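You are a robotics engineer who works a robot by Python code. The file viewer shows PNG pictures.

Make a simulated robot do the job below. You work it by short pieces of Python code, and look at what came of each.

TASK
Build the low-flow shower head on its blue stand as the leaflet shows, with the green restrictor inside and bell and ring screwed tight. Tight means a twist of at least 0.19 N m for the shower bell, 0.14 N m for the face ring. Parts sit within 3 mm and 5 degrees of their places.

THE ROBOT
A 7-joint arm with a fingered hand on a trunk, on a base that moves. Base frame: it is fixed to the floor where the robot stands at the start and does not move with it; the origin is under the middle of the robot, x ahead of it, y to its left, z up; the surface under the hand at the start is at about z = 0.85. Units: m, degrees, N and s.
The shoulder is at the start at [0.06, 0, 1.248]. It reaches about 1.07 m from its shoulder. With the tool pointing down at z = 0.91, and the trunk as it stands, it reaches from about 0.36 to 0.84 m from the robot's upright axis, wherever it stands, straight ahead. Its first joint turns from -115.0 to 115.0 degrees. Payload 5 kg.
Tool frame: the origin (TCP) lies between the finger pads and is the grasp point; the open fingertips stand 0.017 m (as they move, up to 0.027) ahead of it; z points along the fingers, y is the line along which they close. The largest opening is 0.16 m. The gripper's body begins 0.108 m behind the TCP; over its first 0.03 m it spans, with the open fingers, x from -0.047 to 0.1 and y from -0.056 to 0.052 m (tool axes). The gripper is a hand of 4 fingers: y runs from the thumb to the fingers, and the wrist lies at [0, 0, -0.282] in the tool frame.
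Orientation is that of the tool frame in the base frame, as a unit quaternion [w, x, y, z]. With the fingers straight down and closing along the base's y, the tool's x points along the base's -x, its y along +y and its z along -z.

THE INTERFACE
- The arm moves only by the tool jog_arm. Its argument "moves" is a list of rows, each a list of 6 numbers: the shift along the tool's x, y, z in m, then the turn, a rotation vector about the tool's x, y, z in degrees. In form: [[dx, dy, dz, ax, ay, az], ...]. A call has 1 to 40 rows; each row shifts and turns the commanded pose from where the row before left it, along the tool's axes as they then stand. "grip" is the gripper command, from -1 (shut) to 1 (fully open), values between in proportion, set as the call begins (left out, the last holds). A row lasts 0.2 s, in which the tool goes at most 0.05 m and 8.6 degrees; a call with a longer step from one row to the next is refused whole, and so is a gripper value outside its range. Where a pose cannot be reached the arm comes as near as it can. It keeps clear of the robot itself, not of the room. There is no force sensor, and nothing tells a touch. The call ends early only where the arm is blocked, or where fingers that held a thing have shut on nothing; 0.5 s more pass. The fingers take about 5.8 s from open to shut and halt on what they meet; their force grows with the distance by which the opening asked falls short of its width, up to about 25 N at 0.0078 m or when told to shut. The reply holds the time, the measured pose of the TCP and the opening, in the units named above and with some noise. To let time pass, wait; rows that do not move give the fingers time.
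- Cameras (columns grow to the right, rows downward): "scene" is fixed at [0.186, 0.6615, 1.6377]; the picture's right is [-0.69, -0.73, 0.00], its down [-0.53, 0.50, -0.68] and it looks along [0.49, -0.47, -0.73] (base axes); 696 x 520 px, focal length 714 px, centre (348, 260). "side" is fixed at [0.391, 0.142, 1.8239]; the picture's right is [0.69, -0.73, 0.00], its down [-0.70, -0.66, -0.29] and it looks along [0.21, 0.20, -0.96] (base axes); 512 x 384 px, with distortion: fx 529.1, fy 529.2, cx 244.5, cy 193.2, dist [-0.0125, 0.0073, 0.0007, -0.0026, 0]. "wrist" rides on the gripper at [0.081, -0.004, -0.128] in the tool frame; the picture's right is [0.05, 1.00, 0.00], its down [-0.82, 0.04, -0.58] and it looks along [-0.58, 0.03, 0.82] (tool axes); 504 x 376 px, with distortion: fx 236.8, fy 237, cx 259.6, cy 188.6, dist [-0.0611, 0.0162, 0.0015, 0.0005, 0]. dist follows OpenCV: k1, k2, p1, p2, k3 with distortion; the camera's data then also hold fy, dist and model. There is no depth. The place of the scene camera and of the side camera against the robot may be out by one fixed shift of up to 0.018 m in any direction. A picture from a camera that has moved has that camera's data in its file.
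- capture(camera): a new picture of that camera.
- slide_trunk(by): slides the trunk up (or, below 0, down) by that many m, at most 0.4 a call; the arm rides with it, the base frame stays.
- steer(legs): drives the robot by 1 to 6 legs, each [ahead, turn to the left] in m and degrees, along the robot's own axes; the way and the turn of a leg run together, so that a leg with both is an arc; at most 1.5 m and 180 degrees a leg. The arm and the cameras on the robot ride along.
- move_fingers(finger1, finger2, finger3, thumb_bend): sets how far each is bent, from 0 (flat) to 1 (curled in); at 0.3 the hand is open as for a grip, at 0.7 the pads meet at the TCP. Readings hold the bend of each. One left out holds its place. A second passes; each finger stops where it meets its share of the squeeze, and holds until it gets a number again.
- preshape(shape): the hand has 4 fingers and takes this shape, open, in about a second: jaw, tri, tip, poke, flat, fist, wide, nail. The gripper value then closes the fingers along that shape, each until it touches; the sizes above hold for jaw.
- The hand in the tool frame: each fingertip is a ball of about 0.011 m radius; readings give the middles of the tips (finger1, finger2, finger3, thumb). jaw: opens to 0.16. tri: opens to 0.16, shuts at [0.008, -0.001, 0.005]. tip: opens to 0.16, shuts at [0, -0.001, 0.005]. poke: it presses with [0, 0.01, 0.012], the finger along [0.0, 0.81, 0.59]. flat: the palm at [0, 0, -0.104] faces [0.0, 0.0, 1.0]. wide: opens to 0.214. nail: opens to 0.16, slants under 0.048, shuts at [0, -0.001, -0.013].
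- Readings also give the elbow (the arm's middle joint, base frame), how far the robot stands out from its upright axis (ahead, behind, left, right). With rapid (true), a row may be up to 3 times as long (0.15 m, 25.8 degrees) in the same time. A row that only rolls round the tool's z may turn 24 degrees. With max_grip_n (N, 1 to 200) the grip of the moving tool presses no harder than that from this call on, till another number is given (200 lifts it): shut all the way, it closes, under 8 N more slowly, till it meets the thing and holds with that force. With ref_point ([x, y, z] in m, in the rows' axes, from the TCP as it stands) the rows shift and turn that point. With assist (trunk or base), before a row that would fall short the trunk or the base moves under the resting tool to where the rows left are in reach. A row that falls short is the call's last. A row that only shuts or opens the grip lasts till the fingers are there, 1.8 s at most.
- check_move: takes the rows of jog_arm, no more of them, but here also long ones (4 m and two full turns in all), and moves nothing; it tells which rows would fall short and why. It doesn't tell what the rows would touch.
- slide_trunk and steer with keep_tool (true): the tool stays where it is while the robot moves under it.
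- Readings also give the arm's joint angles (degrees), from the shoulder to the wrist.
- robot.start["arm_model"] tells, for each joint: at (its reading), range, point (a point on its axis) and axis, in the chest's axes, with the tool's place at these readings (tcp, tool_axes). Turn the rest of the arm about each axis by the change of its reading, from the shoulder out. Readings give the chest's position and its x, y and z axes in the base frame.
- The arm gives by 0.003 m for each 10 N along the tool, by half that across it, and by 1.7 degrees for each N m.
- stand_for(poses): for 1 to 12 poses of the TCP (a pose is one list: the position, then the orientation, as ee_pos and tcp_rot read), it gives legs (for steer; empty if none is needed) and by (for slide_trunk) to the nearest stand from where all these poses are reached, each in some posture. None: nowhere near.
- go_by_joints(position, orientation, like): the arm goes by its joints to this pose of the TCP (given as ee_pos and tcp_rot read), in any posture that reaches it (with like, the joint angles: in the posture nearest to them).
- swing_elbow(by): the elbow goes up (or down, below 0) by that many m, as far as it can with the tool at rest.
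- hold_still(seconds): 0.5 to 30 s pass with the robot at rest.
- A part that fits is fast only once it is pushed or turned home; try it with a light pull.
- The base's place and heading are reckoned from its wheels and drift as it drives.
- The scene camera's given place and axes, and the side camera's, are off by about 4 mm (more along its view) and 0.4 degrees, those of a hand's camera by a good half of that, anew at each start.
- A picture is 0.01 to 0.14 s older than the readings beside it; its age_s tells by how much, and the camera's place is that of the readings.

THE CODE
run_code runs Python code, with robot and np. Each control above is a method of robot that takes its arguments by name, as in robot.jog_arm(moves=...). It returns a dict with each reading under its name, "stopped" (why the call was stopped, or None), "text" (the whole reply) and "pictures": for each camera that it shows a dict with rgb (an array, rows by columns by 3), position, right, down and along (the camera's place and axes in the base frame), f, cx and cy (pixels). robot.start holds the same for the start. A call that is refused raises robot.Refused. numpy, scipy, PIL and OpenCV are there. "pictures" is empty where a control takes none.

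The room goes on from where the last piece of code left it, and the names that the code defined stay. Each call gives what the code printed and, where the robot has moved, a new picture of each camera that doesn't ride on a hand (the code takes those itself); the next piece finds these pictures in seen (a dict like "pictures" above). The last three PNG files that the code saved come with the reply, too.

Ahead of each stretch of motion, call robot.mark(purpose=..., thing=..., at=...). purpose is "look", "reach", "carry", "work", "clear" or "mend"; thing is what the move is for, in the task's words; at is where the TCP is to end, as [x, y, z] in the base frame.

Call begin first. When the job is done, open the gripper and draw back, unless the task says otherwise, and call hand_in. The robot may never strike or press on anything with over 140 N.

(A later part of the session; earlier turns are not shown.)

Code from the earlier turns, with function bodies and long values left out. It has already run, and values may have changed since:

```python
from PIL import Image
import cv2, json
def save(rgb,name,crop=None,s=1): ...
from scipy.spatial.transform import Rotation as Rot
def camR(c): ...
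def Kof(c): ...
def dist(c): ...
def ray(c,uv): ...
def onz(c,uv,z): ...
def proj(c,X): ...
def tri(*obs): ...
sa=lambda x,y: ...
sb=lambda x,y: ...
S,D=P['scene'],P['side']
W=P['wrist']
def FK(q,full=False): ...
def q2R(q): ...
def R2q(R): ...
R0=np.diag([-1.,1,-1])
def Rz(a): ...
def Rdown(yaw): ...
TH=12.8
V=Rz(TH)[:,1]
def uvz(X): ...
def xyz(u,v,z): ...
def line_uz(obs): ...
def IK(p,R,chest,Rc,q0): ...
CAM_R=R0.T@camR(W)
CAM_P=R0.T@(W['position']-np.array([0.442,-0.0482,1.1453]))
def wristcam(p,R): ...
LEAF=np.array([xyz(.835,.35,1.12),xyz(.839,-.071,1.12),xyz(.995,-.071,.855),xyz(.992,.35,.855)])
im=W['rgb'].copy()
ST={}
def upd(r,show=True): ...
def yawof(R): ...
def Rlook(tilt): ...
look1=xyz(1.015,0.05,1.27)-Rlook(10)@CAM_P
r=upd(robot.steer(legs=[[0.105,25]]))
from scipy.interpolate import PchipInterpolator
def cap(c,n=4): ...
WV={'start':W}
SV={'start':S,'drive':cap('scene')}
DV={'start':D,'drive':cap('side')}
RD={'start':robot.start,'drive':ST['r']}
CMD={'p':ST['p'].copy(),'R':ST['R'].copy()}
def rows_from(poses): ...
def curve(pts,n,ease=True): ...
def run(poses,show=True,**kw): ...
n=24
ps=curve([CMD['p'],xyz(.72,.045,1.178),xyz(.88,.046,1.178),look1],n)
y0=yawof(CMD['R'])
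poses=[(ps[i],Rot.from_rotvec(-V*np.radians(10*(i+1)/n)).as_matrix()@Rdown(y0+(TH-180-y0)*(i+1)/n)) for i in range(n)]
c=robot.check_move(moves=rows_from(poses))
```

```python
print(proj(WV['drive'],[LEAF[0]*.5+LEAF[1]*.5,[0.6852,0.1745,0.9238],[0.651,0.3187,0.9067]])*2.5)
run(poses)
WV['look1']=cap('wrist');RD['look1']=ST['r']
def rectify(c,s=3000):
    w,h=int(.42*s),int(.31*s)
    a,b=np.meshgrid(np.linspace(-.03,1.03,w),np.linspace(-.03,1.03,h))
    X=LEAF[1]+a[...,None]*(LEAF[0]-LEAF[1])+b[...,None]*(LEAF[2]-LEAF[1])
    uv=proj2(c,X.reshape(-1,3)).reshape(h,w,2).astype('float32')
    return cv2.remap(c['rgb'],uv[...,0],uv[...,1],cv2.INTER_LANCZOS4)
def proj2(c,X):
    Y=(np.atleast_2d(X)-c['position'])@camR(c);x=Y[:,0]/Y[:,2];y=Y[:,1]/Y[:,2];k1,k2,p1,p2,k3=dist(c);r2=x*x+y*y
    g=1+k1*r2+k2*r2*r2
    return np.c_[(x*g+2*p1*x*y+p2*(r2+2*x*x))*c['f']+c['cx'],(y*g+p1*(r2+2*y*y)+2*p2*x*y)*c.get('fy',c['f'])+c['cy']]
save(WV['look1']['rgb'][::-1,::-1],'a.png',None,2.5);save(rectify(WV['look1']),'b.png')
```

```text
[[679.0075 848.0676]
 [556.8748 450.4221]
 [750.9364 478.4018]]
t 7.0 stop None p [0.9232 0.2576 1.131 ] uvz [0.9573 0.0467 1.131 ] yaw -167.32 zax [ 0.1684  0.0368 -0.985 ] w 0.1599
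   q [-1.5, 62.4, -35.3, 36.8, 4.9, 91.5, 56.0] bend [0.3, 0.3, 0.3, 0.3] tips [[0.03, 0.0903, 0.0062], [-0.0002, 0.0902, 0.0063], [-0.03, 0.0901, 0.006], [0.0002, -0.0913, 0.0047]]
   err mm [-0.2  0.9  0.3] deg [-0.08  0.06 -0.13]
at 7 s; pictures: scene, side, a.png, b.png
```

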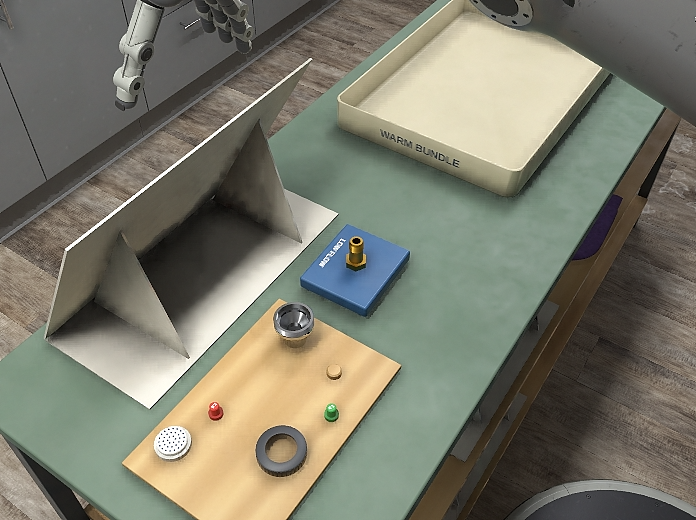

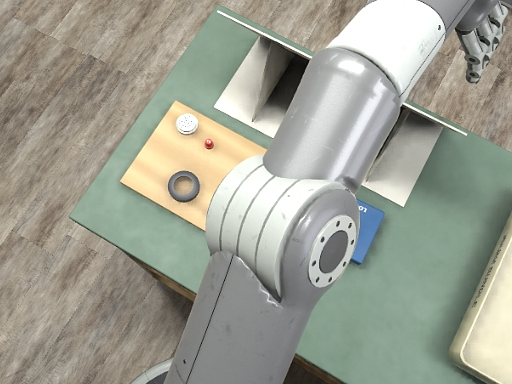

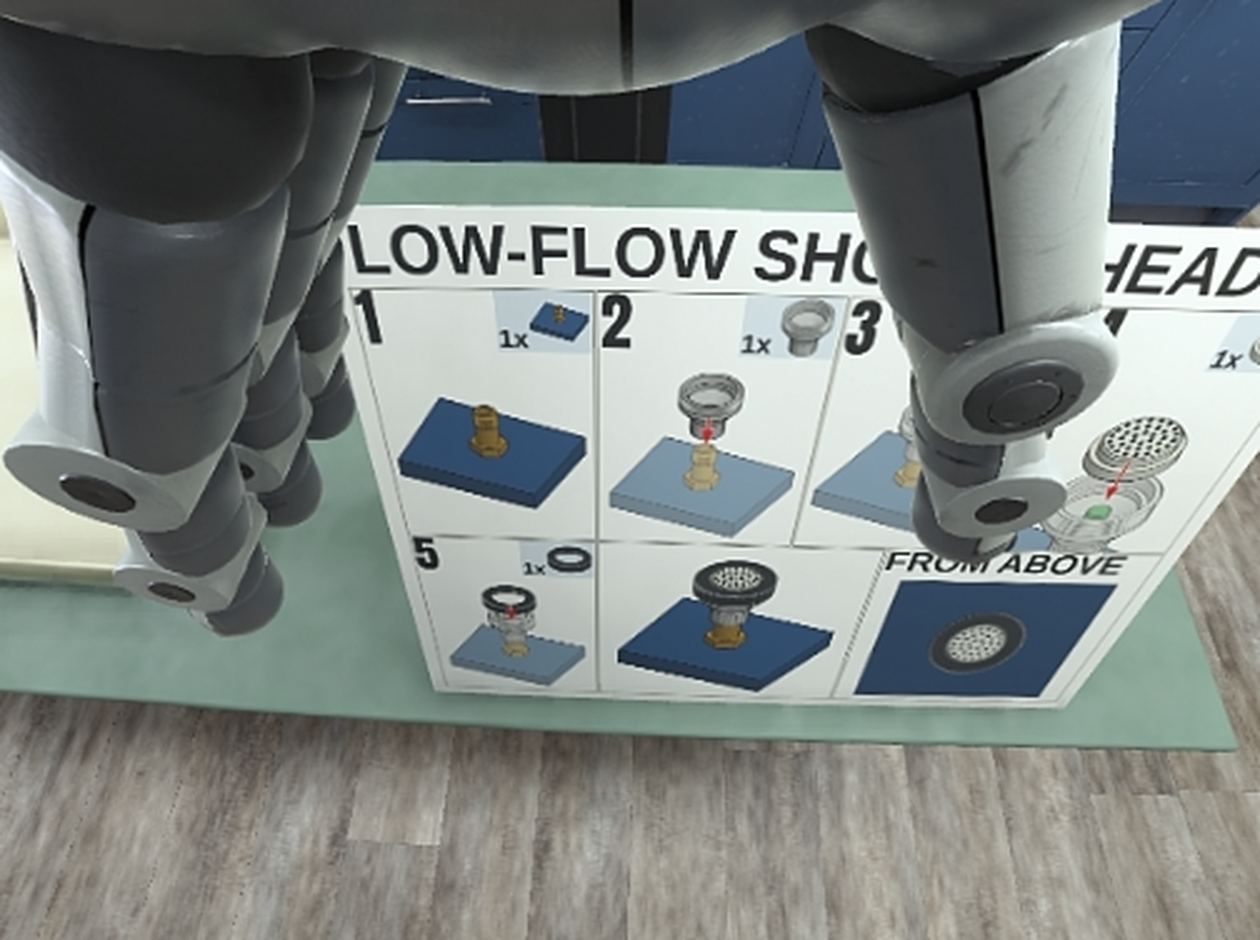

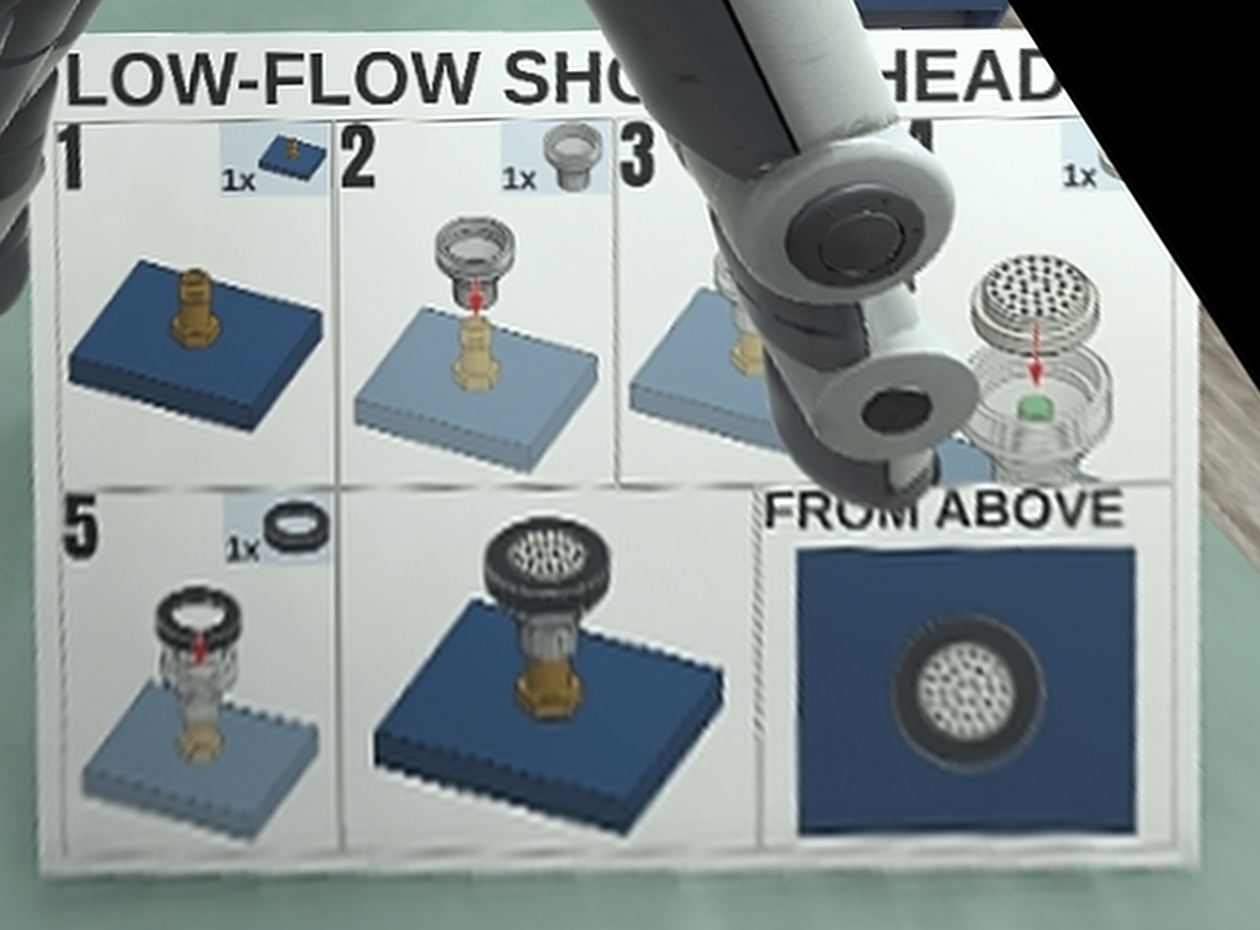

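```python
look2=xyz(1.012,0.195,1.235)-Rlook(10)@CAM_P
poses=[(p,Rlook(10)) for p in curve([CMD['p'],look2],5)]
print(robot.check_move(moves=rows_from(poses))['text'])
robot.mark(purpose='look',thing='leaflet',at=look2.tolist())
run(poses)
WV['look2']=cap('wrist');RD['look2']=ST['r']
save(WV['look2']['rgb'][::-1,::-1],'a.png',None,2.5);save(rectify(WV['look2'],6000),'b.png',(600,150,2450,1100))
```

```text
every row is in reach
fingertips at the last pose, as now bent (base frame): [[0.938, 0.318, 1.095], [0.91, 0.311, 1.09], [0.881, 0.305, 1.085], [0.869, 0.489, 1.092]]
t 8.4 stop None p [0.8889 0.3977 1.0933] uvz [0.9549 0.1909 1.0933] yaw -167.21 zax [ 0.1705  0.0352 -0.9847] w 0.1599
   q [-10.2, 68.6, -35.4, 29.2, 4.1, 92.1, 68.5] bend [0.3, 0.3, 0.3, 0.3] tips [[0.03, 0.0903, 0.0062], [-0.0002, 0.0902, 0.0063], [-0.03, 0.0901, 0.006], [0.0002, -0.0913, 0.0047]]
   err mm [ 0.5  0.3 -2.4] deg [-0.19 -0.07 -0.02]
at 8 s; pictures: scene, side, a.png, b.png
```

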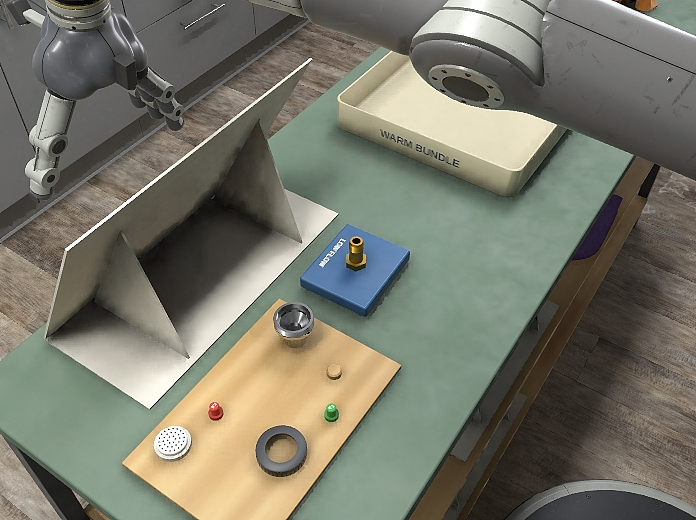

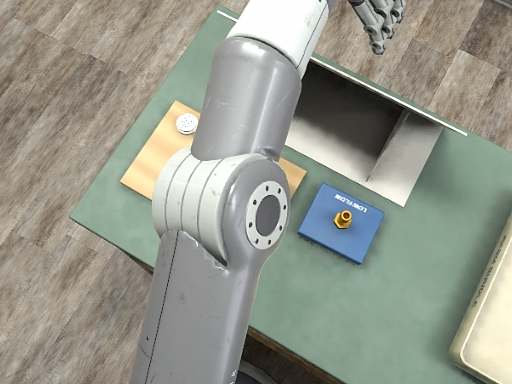

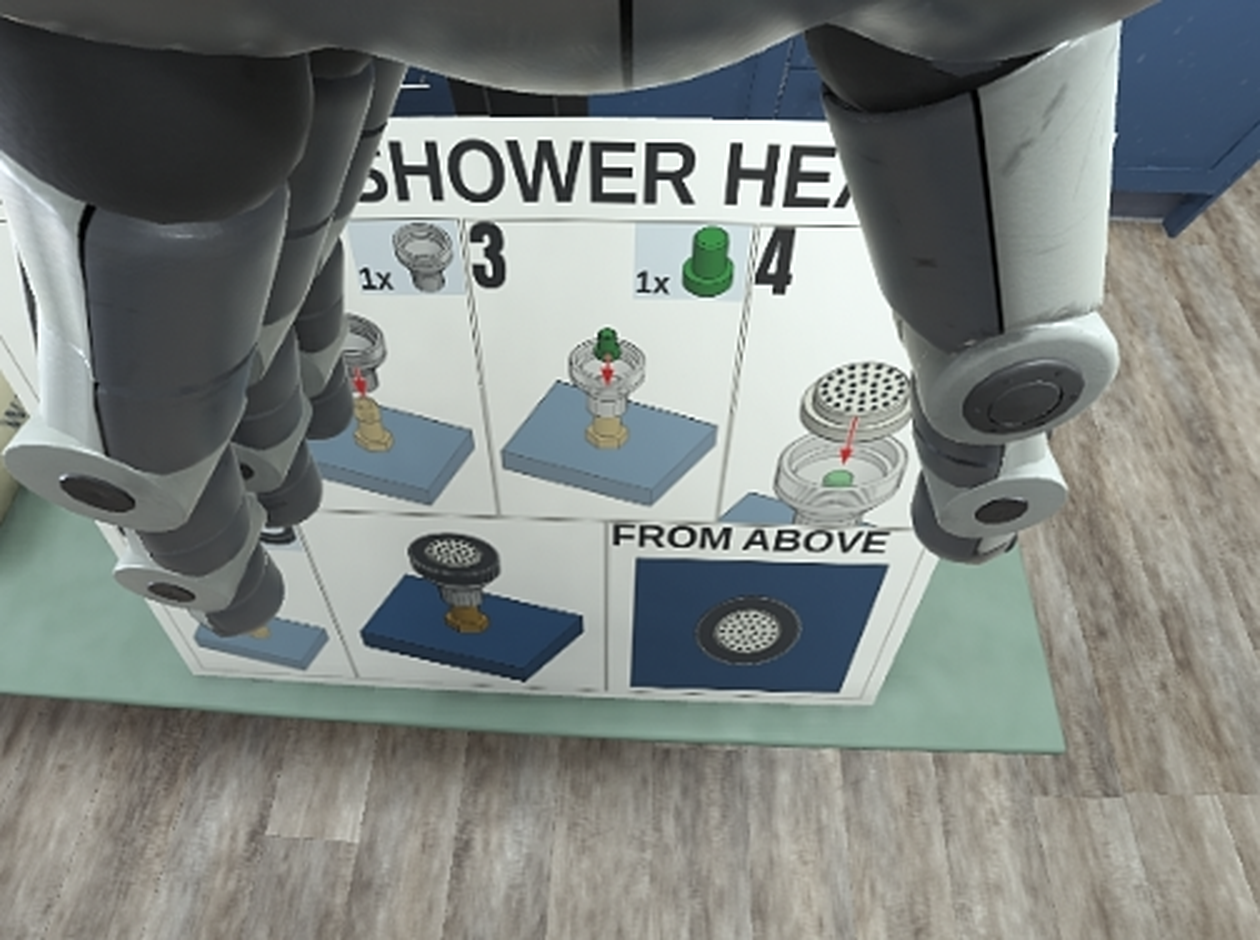

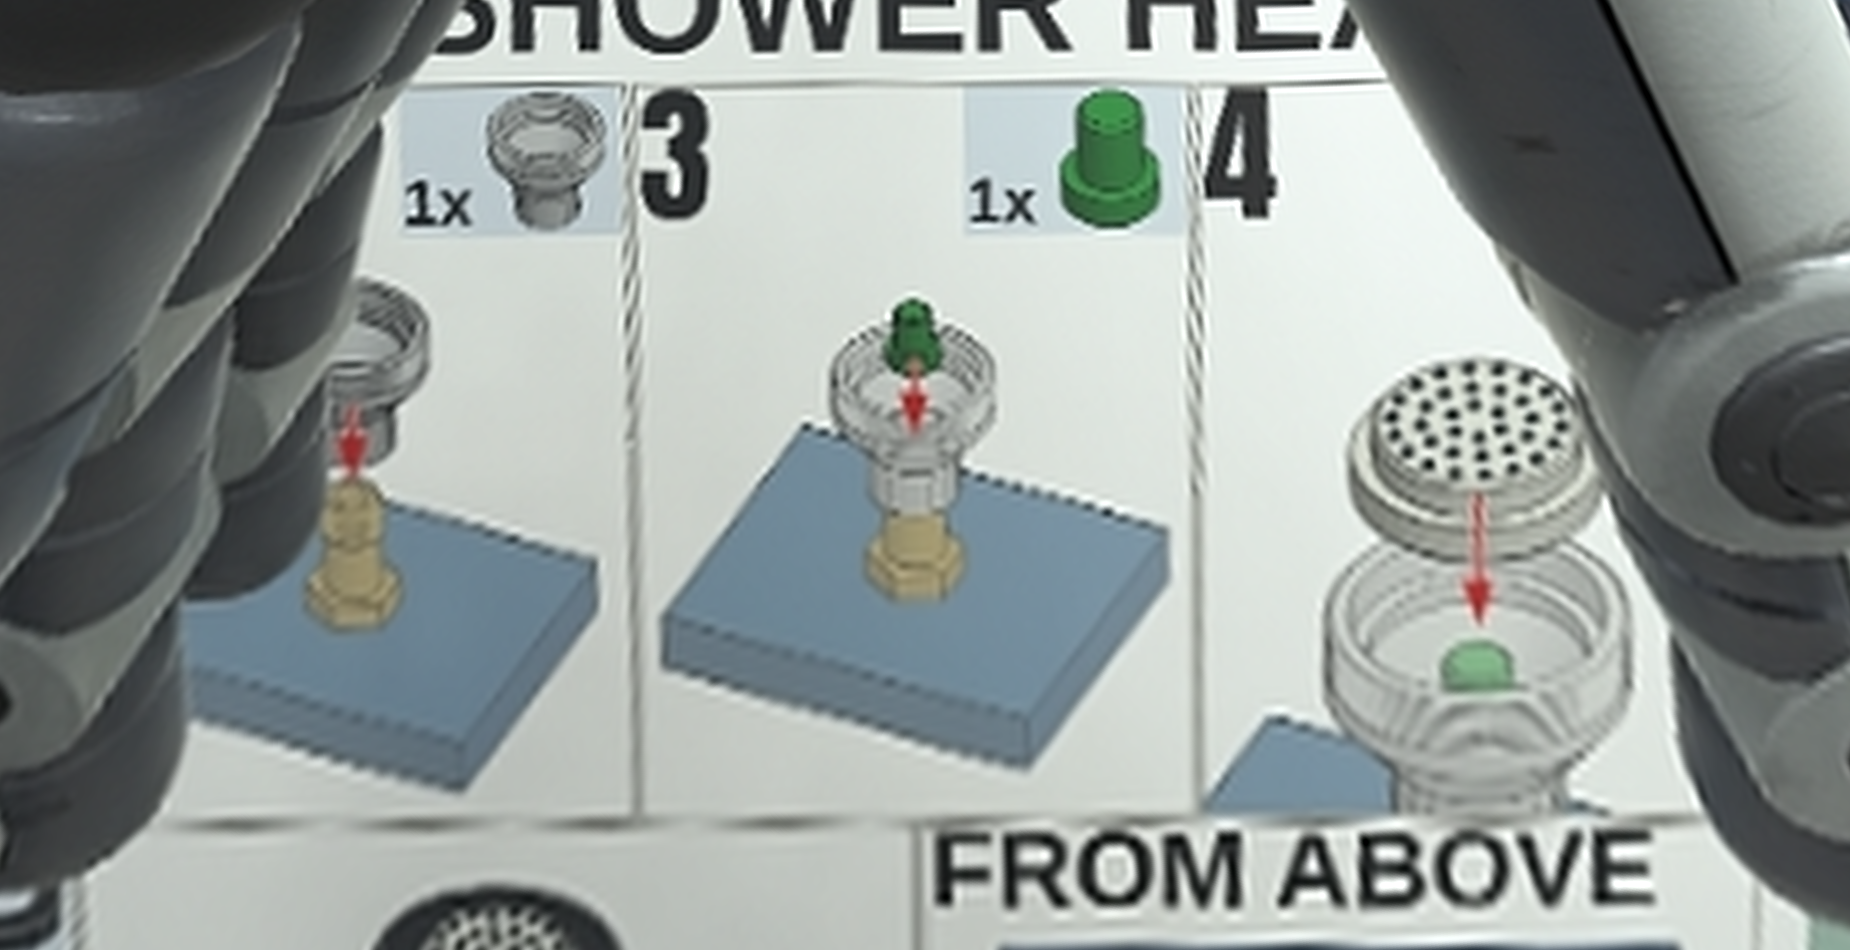

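```python
from PIL import ImageDraw
SV['look2']=cap('scene',12);DV['look2']=cap('side',8)
def crop(c,X=None,half=24,s=12,uv=None,circles=(),pts=(),interp=Image.BICUBIC,gamma=1,grid=True):
    if uv is None: uv=proj2(c,X)[0]
    x0,y0=int(round(uv[0]))-half,int(round(uv[1]))-half
    a=c['rgb'] if gamma==1 else (255*(c['rgb']/255.)**gamma).astype('uint8')
    im=Image.fromarray(a).crop((x0,y0,x0+2*half,y0+2*half)).resize((int(2*half*s),int(2*half*s)),interp)
    d=ImageDraw.Draw(im)
    T=lambda q:(q-[x0,y0]+.5)*s
    if grid:
        st=5 if s>=8 else (10 if s>=4 else 20)
        for x in range(x0,x0+2*half):
            if x%st==0: d.line([((x-x0+.5)*s,0),((x-x0+.5)*s,8)],fill='red');d.text(((x-x0+.5)*s-8,9),str(x),fill='red')
        for y in range(y0,y0+2*half):
            if y%st==0: d.line([(0,(y-y0+.5)*s),(8,(y-y0+.5)*s)],fill='red');d.text((9,(y-y0+.5)*s-5),str(y),fill='red')
    for C,rad,*col in circles:
        a=np.linspace(0,2*np.pi,48,endpoint=False)
        for q in T(proj2(c,np.array(C)+rad*np.c_[np.cos(a),np.sin(a),0*a])): d.ellipse([q[0]-1,q[1]-1,q[0]+1,q[1]+1],fill=col[0] if col else 'magenta')
    for X in pts:
        q=T(proj2(c,X))[0];d.line([q[0]-5,q[1],q[0]+5,q[1]],fill='cyan');d.line([q[0],q[1]-5,q[0],q[1]+5],fill='cyan')
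    return im
def sheet(ims,name,cols=3):
    w=max(i.width for i in ims);h=max(i.height for i in ims);rows=(len(ims)+cols-1)//cols
    o=Image.new('RGB',(w*min(cols,len(ims)),h*rows))
    for k,i in enumerate(ims): o.paste(i,((k%cols)*w,(k//cols)*h))
    o.save(name)
G={'nip':[0.6852,0.1745,0.903],'bell':[0.651,0.3187,0.893],'peg':[0.5768,0.3172,0.863],'green':[0.532,0.361,0.872],'plate':[0.6317,0.5257,0.868],'ring':[0.536,0.4379,0.867]}
sheet([crop(SV['look2'],np.array(x),half=30,s=9) if k not in('peg','green') else crop(SV['look2'],np.array(x),half=15,s=18) for k,x in G.items()],'a.png')
sheet([crop(D,np.array(x),half=20,s=13) for k,x in G.items()],'b.png')
sheet([crop(WV['drive'],np.array(x),half=22,s=12) for k,x in G.items()],'c.png')
```

```text
at 8 s; pictures: a.png, b.png, c.png
```

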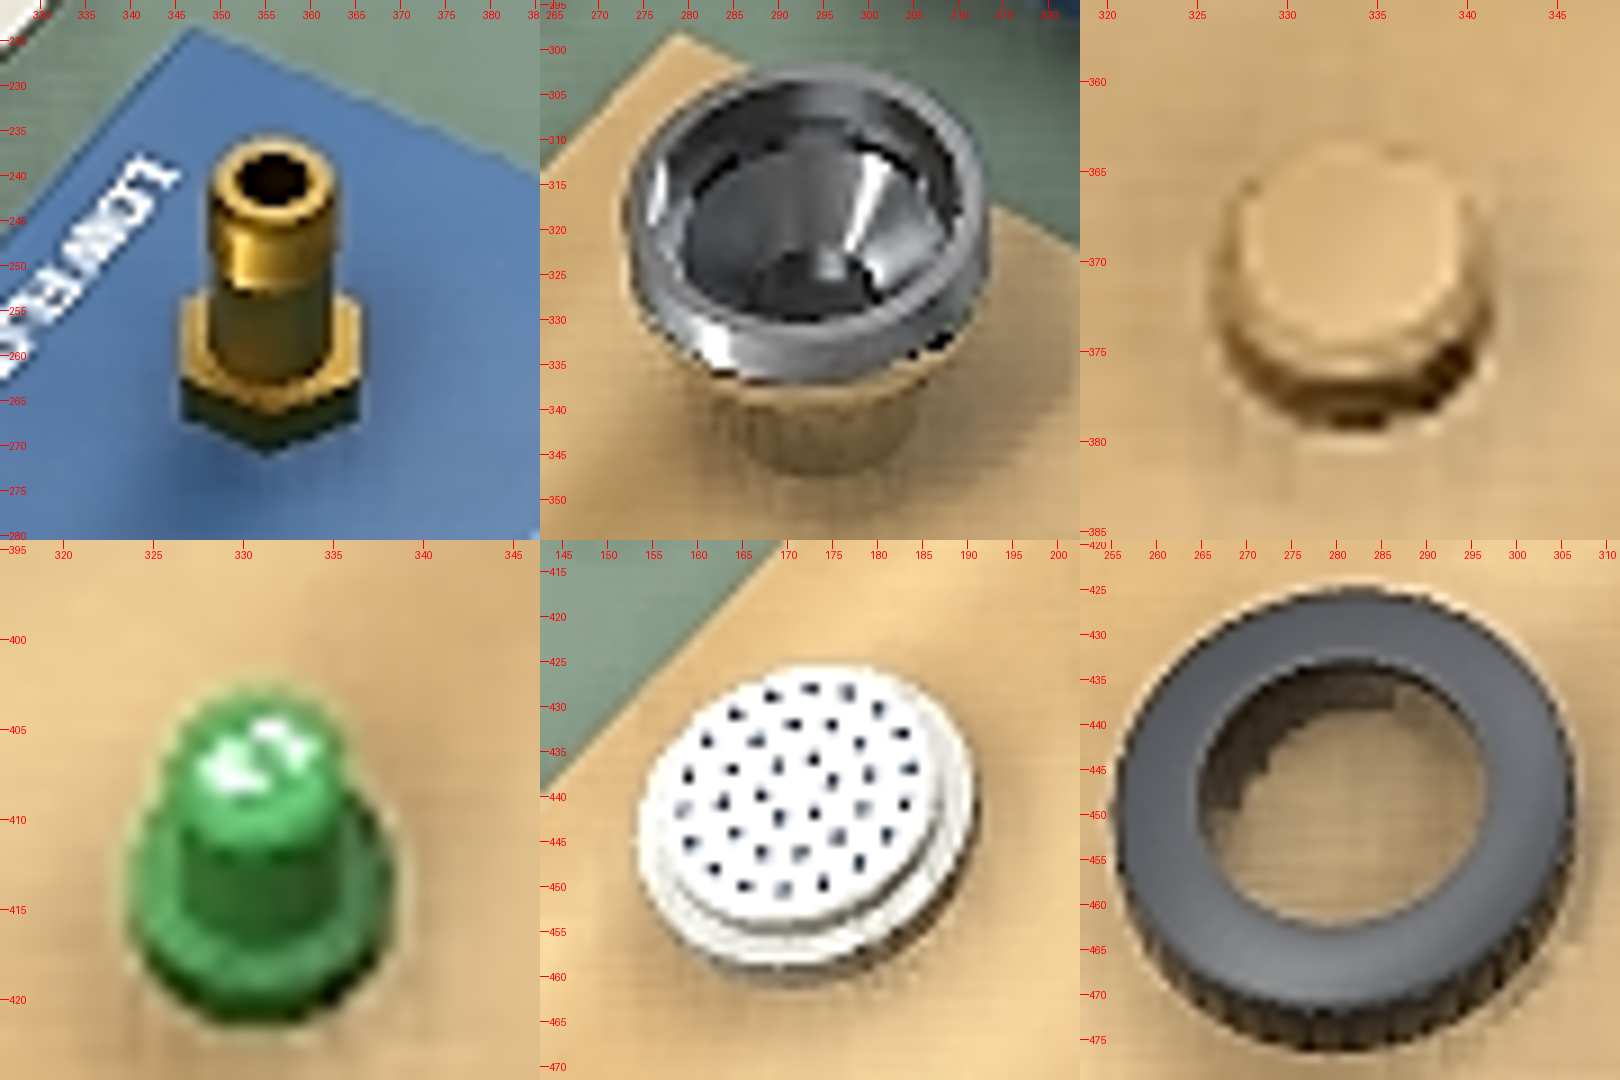

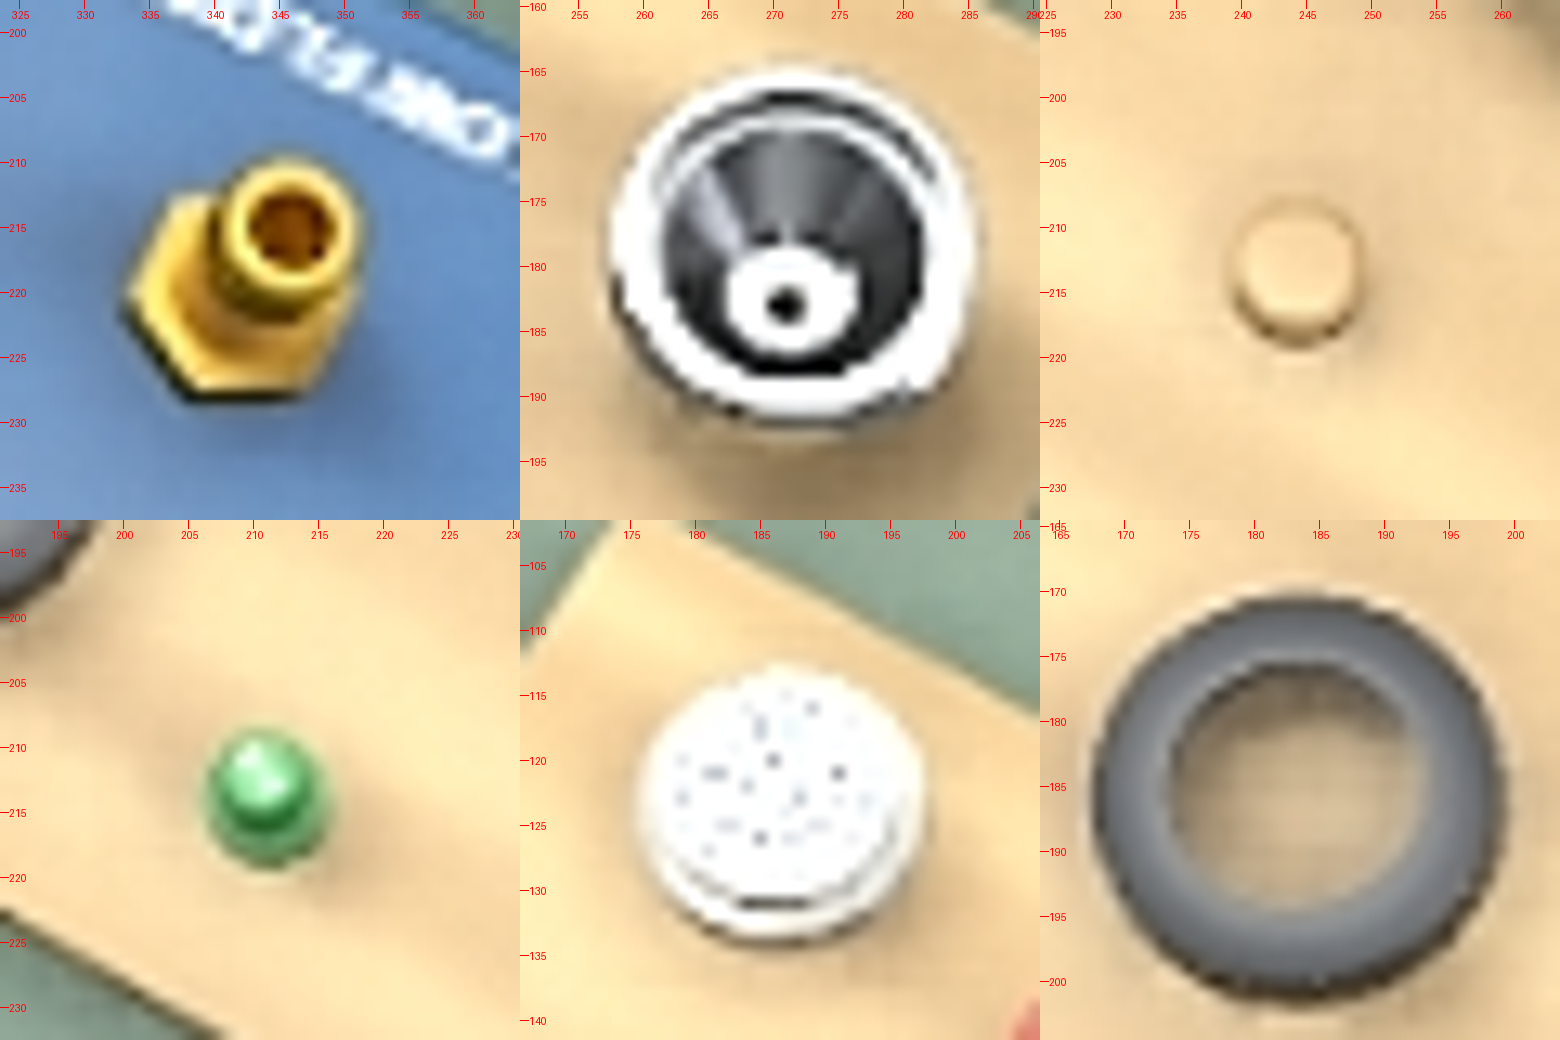

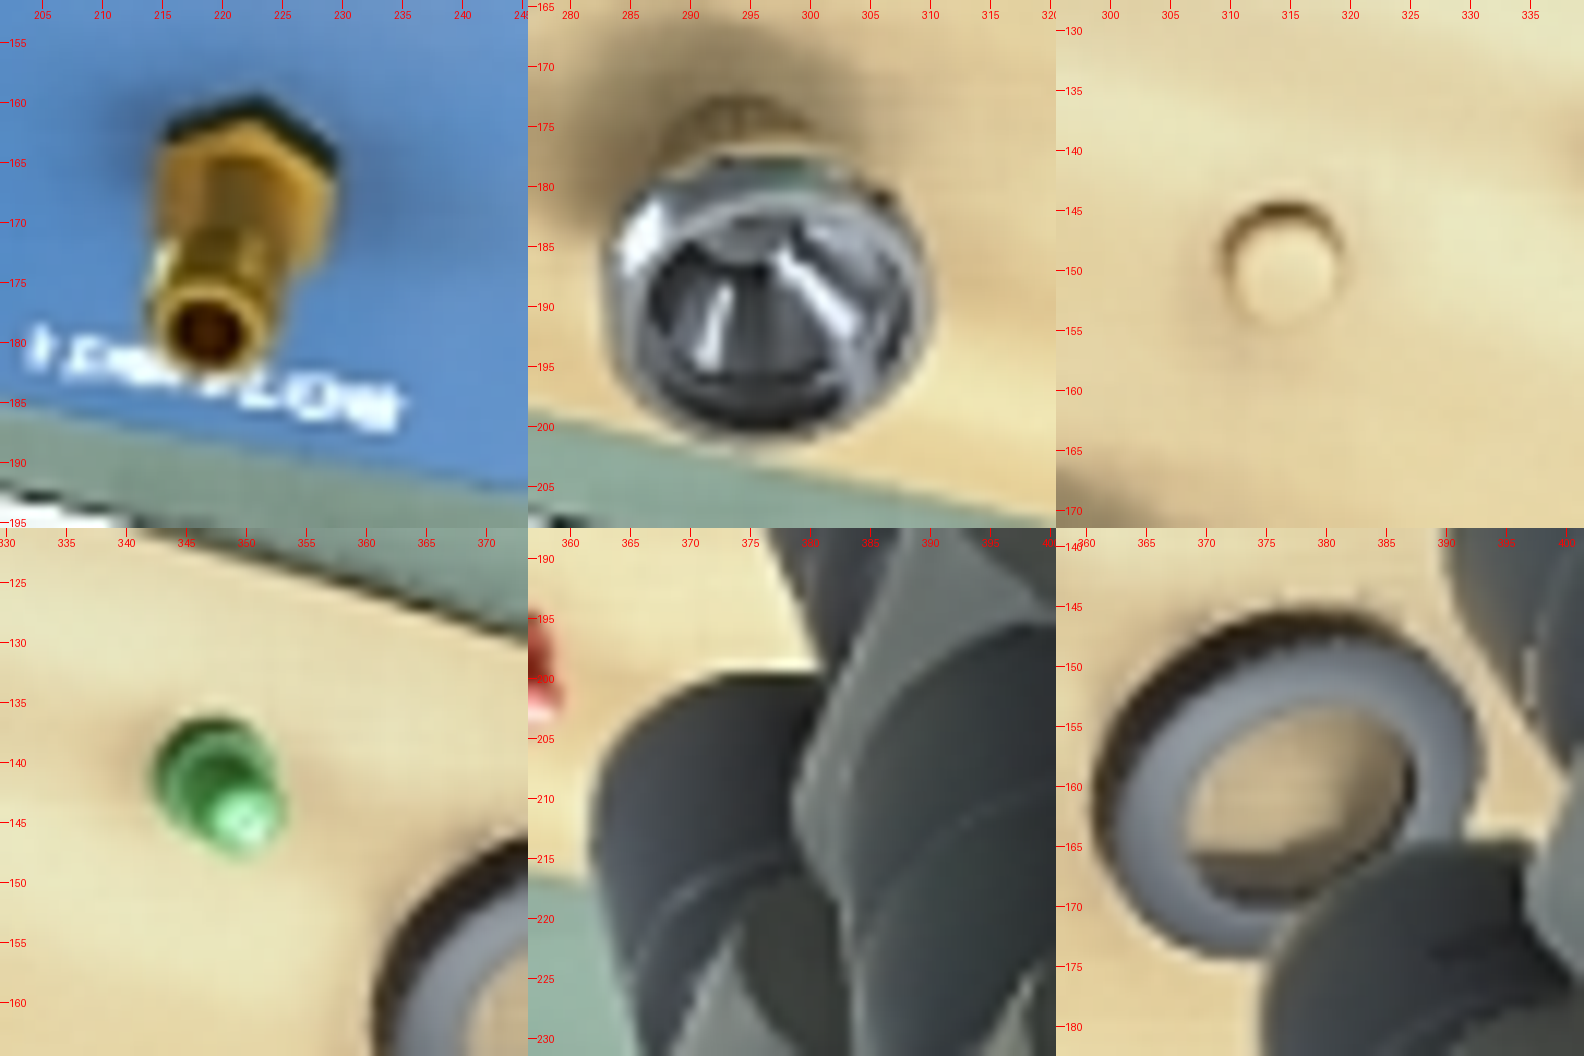

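```python
ps=[robot.capture(camera='wrist') for _ in range(6)]
print(ps[0]['text'],ps[0]['taken'])
for p in ps: c=p['pictures']['wrist'];print(c['position'],c['right'],c['along'])
print(WV['look2']['position'],ST['p']+ST['R']@CAM_P)
print(ST['r']['text'])
def Rty(tilt,yaw): return Rot.from_rotvec(-V*np.radians(tilt)).as_matrix()@Rdown(yaw)
n=9
ps=curve([CMD['p'],xyz(.925,.187,1.155),xyz(.87,.182,1.175),xyz(.77,.175,1.175)],n)
posesA=[(ps[i],Rty(10*(1-(i+1)/n),TH-180+50*((i+1)/n)**1.5)) for i in range(n)]
n=12
ps=curve([ps[-1],xyz(.715,.17,1.16),xyz(.703,.166,1.10),xyz(.703,.164,1.05)],n)
posesB=[(ps[i],Rdown(TH-130+90*(i+1)/n)) for i in range(n)]
ps=curve([ps[-1],xyz(.703,.162,.96)],n)
posesC=[(ps[i],Rdown(TH-40+90*(i+1)/n)) for i in range(n)]
print(robot.check_move(moves=rows_from(posesA+posesB+posesC)))
```

```text
taken 
[0.9433 0.4139 1.2354] [ 0.271  -0.9625  0.0133] [-0.4092 -0.1277 -0.9035]
[0.9433 0.4139 1.2354] [ 0.271  -0.9625  0.0133] [-0.4092 -0.1277 -0.9035]
[0.9433 0.4139 1.2354] [ 0.271  -0.9625  0.0133] [-0.4092 -0.1277 -0.9035]
[0.9433 0.4139 1.2354] [ 0.271  -0.9625  0.0133] [-0.4092 -0.1277 -0.9035]
[0.9433 0.4139 1.2354] [ 0.271  -0.9625  0.0133] [-0.4092 -0.1277 -0.9035]
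[0.9433 0.4139 1.2354] [ 0.271  -0.9625  0.0133] [-0.4092 -0.1277 -0.9035]
[0.9433 0.4139 1.2354] [0.944  0.4151 1.2326]
t: 8.4
ee_pos: [0.8889, 0.3977, 1.0933]
tcp_rot: [-0.008, 0.99, 0.111, 0.087]
width: 0.1599
shape: jaw
bend: [0.3, 0.3, 0.3, 0.3]
fingertips: [[0.03, 0.0903, 0.0062], [-0.0002, 0.0902, 0.0063], [-0.03, 0.0901, 0.006], [0.0002, -0.0913, 0.0047]]
joint angles: [-10.2, 68.6, -35.4, 29.2, 4.1, 92.1, 68.5]
elbow: [0.4757, 0.2416, 1.3586]
joints allow a turn about the tool's z of: [110.0, -250.0]
trunk travel left (down, up): [-0.857, 0.133]
robot x, y, heading: [0.1039, 0.0239, 24.6]
stands out: [0.953, 0.302, 0.345, 0.345]
chest position: [0.102, 0.0238, 1.2465]
chest axes: [[0.908, 0.419, 0.0], [-0.419, 0.908, 0.0], [0.0, 0.0, 1.0]]
{'stopped': None, 'text': 'every row is in reach\nfingertips at the last pose, as now bent (base frame): [[0.556, 0.33, 0.953], [0.57, 0.357, 0.953], [0.584, 0.383, 0.953], [0.732, 0.273, 0.956]]', 'every row is in reach': '', 'fingertips at the last pose, as now bent (base frame)': [[0.556, 0.33, 0.953], [0.57, 0.357, 0.953], [0.584, 0.383, 0.953], [0.732, 0.273, 0.956]], 'pictures': {}}
at 8 s; pictures: scene, side
```

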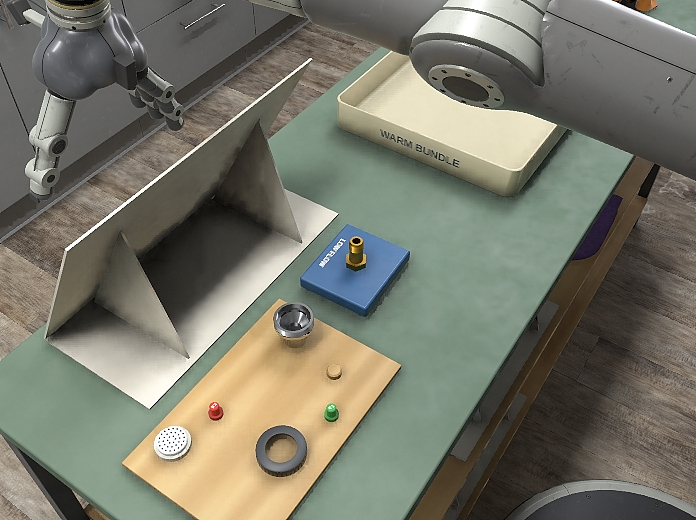

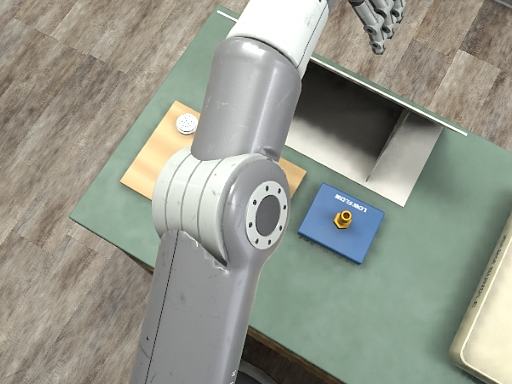

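```python
CAM_P=np.array([0.081,-0.0043,-0.1275])
def toolof(c):
    R=camR(c)@CAM_R.T;return c['position']-R@CAM_P,R
def snap(k,n=4,show=True):
    WV[k]=cap('wrist',n);SV[k]=cap('scene',n);DV[k]=cap('side',2);RD[k]=ST['r']
    p,R=toolof(WV[k]);ST['pc'],ST['Rc']=p,R
    if show: print(k,'tool',p,'yaw %.2f'%yawof(R),'err mm',((p-CMD['p'])*1000).round(2),'deg',np.degrees(Rot.from_matrix(R@CMD['R'].T).as_rotvec()).round(2))
for k,tp,tR in [('drive',None,None),('look1',look1,Rlook(10)),('look2',look2,Rlook(10))]:
    p,R=toolof(WV[k]);print(k,p,(p-RD[k]['ee_pos'])*1000,None if tp is None else ((p-tp)*1000,np.degrees(Rot.from_matrix(R@tR.T).as_rotvec())))
p,R=toolof(WV['drive']);print(np.degrees(Rot.from_matrix(R@q2R(RD['drive']['tcp_rot']).T).as_rotvec()))
CMD['p'],CMD['R']=toolof(WV['look2'])
robot.mark(purpose='reach',thing='shower bell',at=[0.651,0.315,0.905])
run(posesA);snap('A')
run(posesB,grip=0.3);snap('B')
save(WV['A']['rgb'],'a.png',None,2.5);save(WV['B']['rgb'],'b.png',None,2.5)
```

```text
drive [0.5229 0.1637 1.1468] [0.0106 1.1945 0.9927] None
look1 [0.9236 0.2563 1.1308] [ 0.4104 -1.3347 -0.1741] (array([ 0.2065, -0.3916,  0.1589]), array([-0.0137,  0.0521, -0.0616]))
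look2 [0.8881 0.3962 1.0958] [-0.8011 -1.4754  2.543 ] (array([-0.255 , -1.1642,  0.176 ]), array([-0.2763, -0.0125,  0.043 ]))
[-0.0402 -0.1402 -0.0537]
t 10.6 stop None p [0.7136 0.3448 1.175 ] uvz [0.7723 0.1781 1.175 ] yaw -117.17 zax [ 0.0068  0.0042 -1.    ] w 0.1599
   q [-23.1, 36.5, -31.2, 76.2, -5.8, 85.5, 18.1] bend [0.3, 0.3, 0.3, 0.3] tips [[0.03, 0.0903, 0.0062], [-0.0002, 0.0902, 0.0063], [-0.03, 0.0901, 0.006], [0.0002, -0.0913, 0.0047]]
   err mm [1.5 3.6 0. ] deg [ 0.24 -0.39  0.03]
A tool [0.7132 0.3446 1.1744] yaw -116.98 err mm [ 1.11  3.35 -0.59] deg [ 0.24 -0.51  0.22]
t 13.3 stop None p [0.6479 0.3194 1.048 ] uvz [0.7026 0.1679 1.048 ] yaw -27.18 zax [-0.0049  0.0053 -1.    ] w 0.1035
   q [-12.4, 32.3, -11.0, 98.6, -7.5, 58.3, -55.8] bend [0.44, 0.44, 0.44, 0.44] tips [[0.03, 0.0625, 0.0067], [0.0002, 0.0625, 0.0057], [-0.0299, 0.0624, 0.0058], [0.0001, -0.0643, 0.0031]]
   err mm [-1.3  3.7 -2. ] deg [0.3  0.28 0.02]
B tool [0.6482 0.3198 1.0486] yaw -27.13 err mm [-0.98  4.08 -1.43] deg [0.21 0.24 0.07]
at 13 s; pictures: scene, side, a.png, b.png
```

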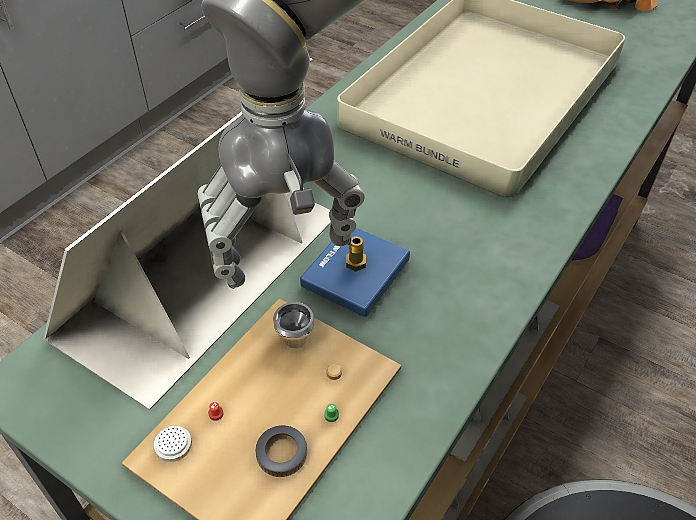

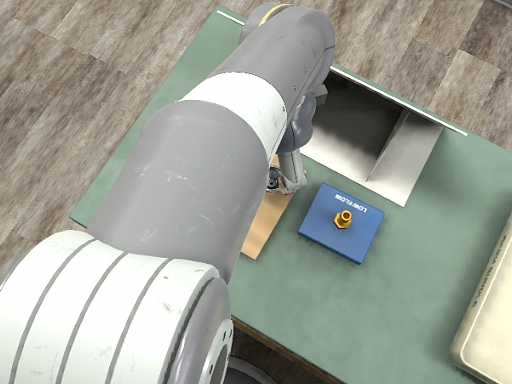

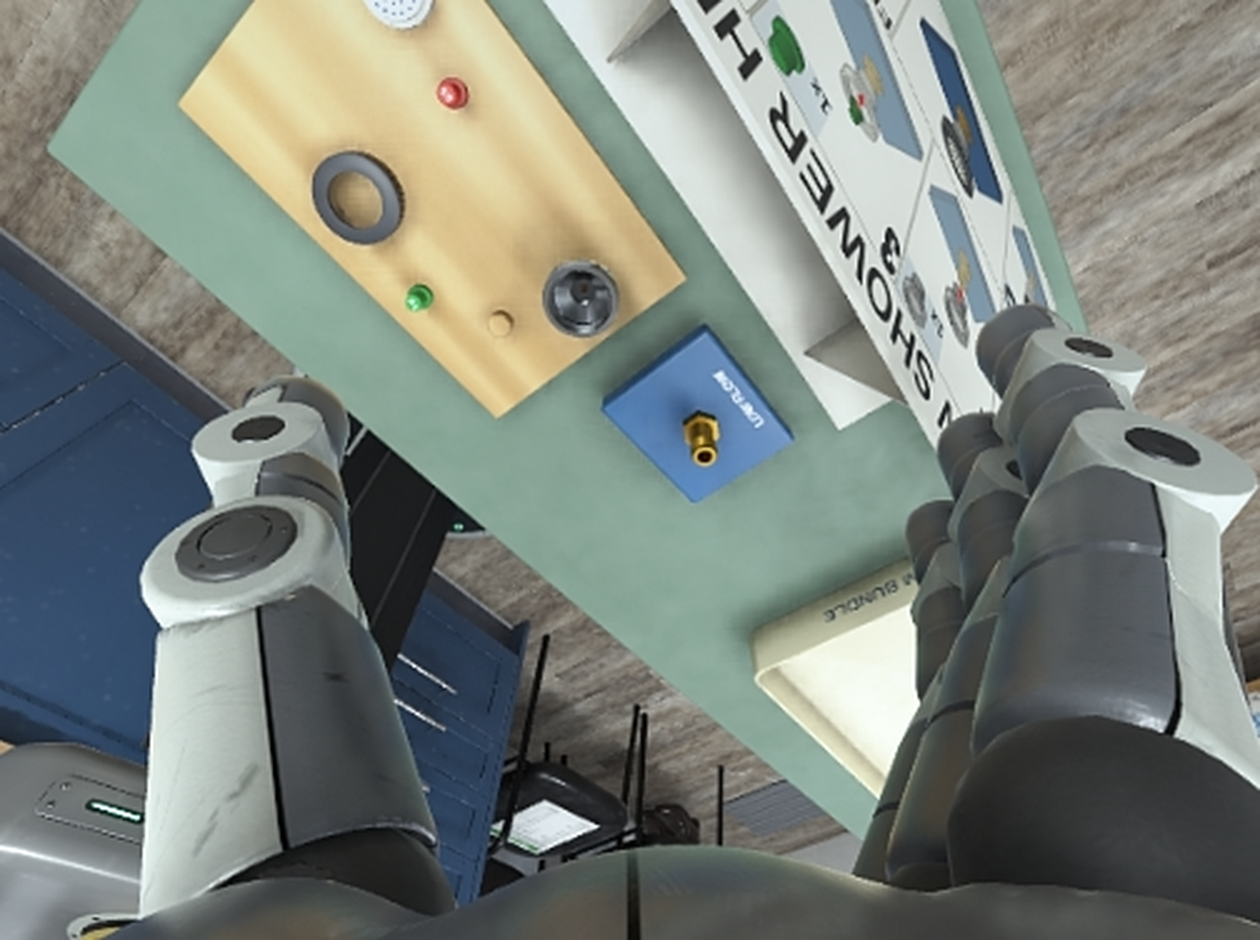

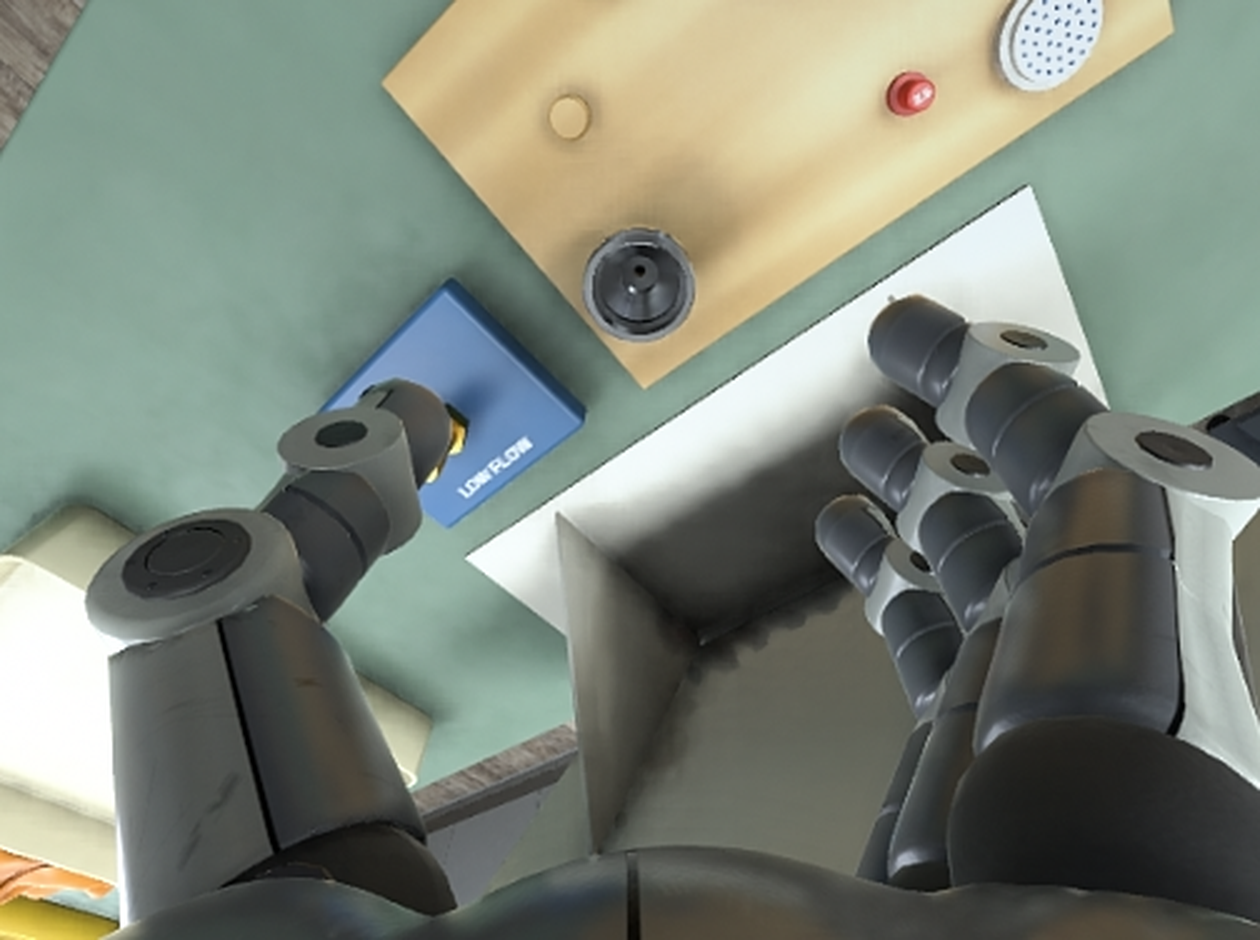

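```python
for k in ['start','drive','look1','look2','A','B']:
    r=RD[k];p,R=toolof(WV[k]);a,b=FK(r['joint angles']);Rc=np.array(r['chest axes']).T
    print(k,r['robot x, y, heading'],r['chest position'],r['trunk travel left (down, up)'],r['chest axes'][0],r['chest axes'][2])
    print('   cam-ee',((p-r['ee_pos'])*1000).round(1),'chest from FK',p-Rc@a,'rot',np.degrees(Rot.from_matrix(R@(Rc@b).T).as_rotvec()).round(2),np.degrees(Rot.from_matrix(R@q2R(r['tcp_rot']).T).as_rotvec()).round(2))
print(robot.check_move(moves=[[0,0,0,0,0,0]])['text'])
print([ (CMD['p']+CMD['R']@np.array(t)).round(4) for t in ST['r']['fingertips']])
print([ (ST['pc']+ST['Rc']@np.array(t)).round(4) for t in ST['r']['fingertips']])
print(ST['r']['text'])
```

```text
start [0.0008, -0.0025, -0.1] [0.0001, 0.0004, 1.2477] [-0.857, 0.133] [1.0, 0.0, 0.0] [0.0, 0.0001, 1.0]
   cam-ee [ 1.  -0.1 -0.3] chest from FK [ 0.0001 -0.0001  1.2473] rot [-0.    0.    0.03] [0. 0. 0.]
drive [0.104, 0.024, 24.6] [0.1016, 0.0208, 1.2453] [-0.857, 0.133] [0.9078, 0.4194, 0.0005] [-0.0004, -0.0004, 1.0]
   cam-ee [0.  1.2 1. ] chest from FK [0.1019 0.0224 1.2489] rot [-0.02 -0.07 -0.01] [-0.04 -0.14 -0.05]
look1 [0.1039, 0.0239, 24.6] [0.1018, 0.0241, 1.2465] [-0.857, 0.133] [0.908, 0.419, 0.0001] [-0.0002, 0.0002, 1.0]
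   cam-ee [ 0.4 -1.3 -0.2] chest from FK [0.1009 0.0213 1.2481] rot [-0.01 -0.11  0.1 ] [ 0.06 -0.01  0.06]
look2 [0.1039, 0.0239, 24.6] [0.102, 0.0238, 1.2465] [-0.857, 0.133] [0.908, 0.419, 0.0] [0.0, 0.0, 1.0]
   cam-ee [-0.8 -1.5  2.5] chest from FK [0.1008 0.021  1.2491] rot [-0.14 -0.01  0.07] [-0.09  0.05  0.07]
A [0.1039, 0.0239, 24.6] [0.1019, 0.024, 1.2465] [-0.857, 0.133] [0.908, 0.419, 0.0] [-0.0001, 0.0002, 1.0]
   cam-ee [-0.4 -0.2 -0.6] chest from FK [0.1016 0.0224 1.2483] rot [-0.01 -0.16 -0.04] [-0.   -0.11  0.19]
B [0.1039, 0.0239, 24.6] [0.102, 0.024, 1.2467] [-0.857, 0.133] [0.908, 0.419, 0.0] [0.0, 0.0002, 1.0]
   cam-ee [0.3 0.4 0.6] chest from FK [0.1012 0.0231 1.2475] rot [-0.06  0.06  0.05] [-0.1  -0.04  0.05]
every row is in reach
fingertips at the last pose, as now bent (base frame): [[0.651, 0.388, 1.043], [0.678, 0.374, 1.043], [0.705, 0.36, 1.043], [0.62, 0.261, 1.045]]
[array([0.6511, 0.385 , 1.0433]), array([0.6776, 0.3714, 1.0443]), array([0.7043, 0.3575, 1.0442]), array([0.6197, 0.2585, 1.0469])]
[array([0.65  , 0.3891, 1.0421]), array([0.6765, 0.3755, 1.043 ]), array([0.7033, 0.3617, 1.0427]), array([0.6188, 0.2626, 1.0454])]
t: 13.3
ee_pos: [0.6479, 0.3194, 1.048]
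tcp_rot: [-0.003, 0.235, 0.972, 0.002]
width: 0.1035
shape: jaw
bend: [0.44, 0.44, 0.44, 0.44]
fingertips: [[0.03, 0.0625, 0.0067], [0.0002, 0.0625, 0.0057], [-0.0299, 0.0624, 0.0058], [0.0001, -0.0643, 0.0031]]
joint angles: [-12.4, 32.3, -11.0, 98.6, -7.5, 58.3, -55.8]
elbow: [0.3529, 0.1852, 1.5557]
joints allow a turn about the tool's z of: [320.0, -150.0]
trunk travel left (down, up): [-0.857, 0.133]
robot x, y, heading: [0.1039, 0.0239, 24.6]
stands out: [0.719, 0.302, 0.345, 0.345]
chest position: [0.102, 0.024, 1.2467]
chest axes: [[0.908, 0.419, 0.0], [-0.419, 0.908, -0.0002], [0.0, 0.0002, 1.0]]
at 13 s; pictures: scene, side
```

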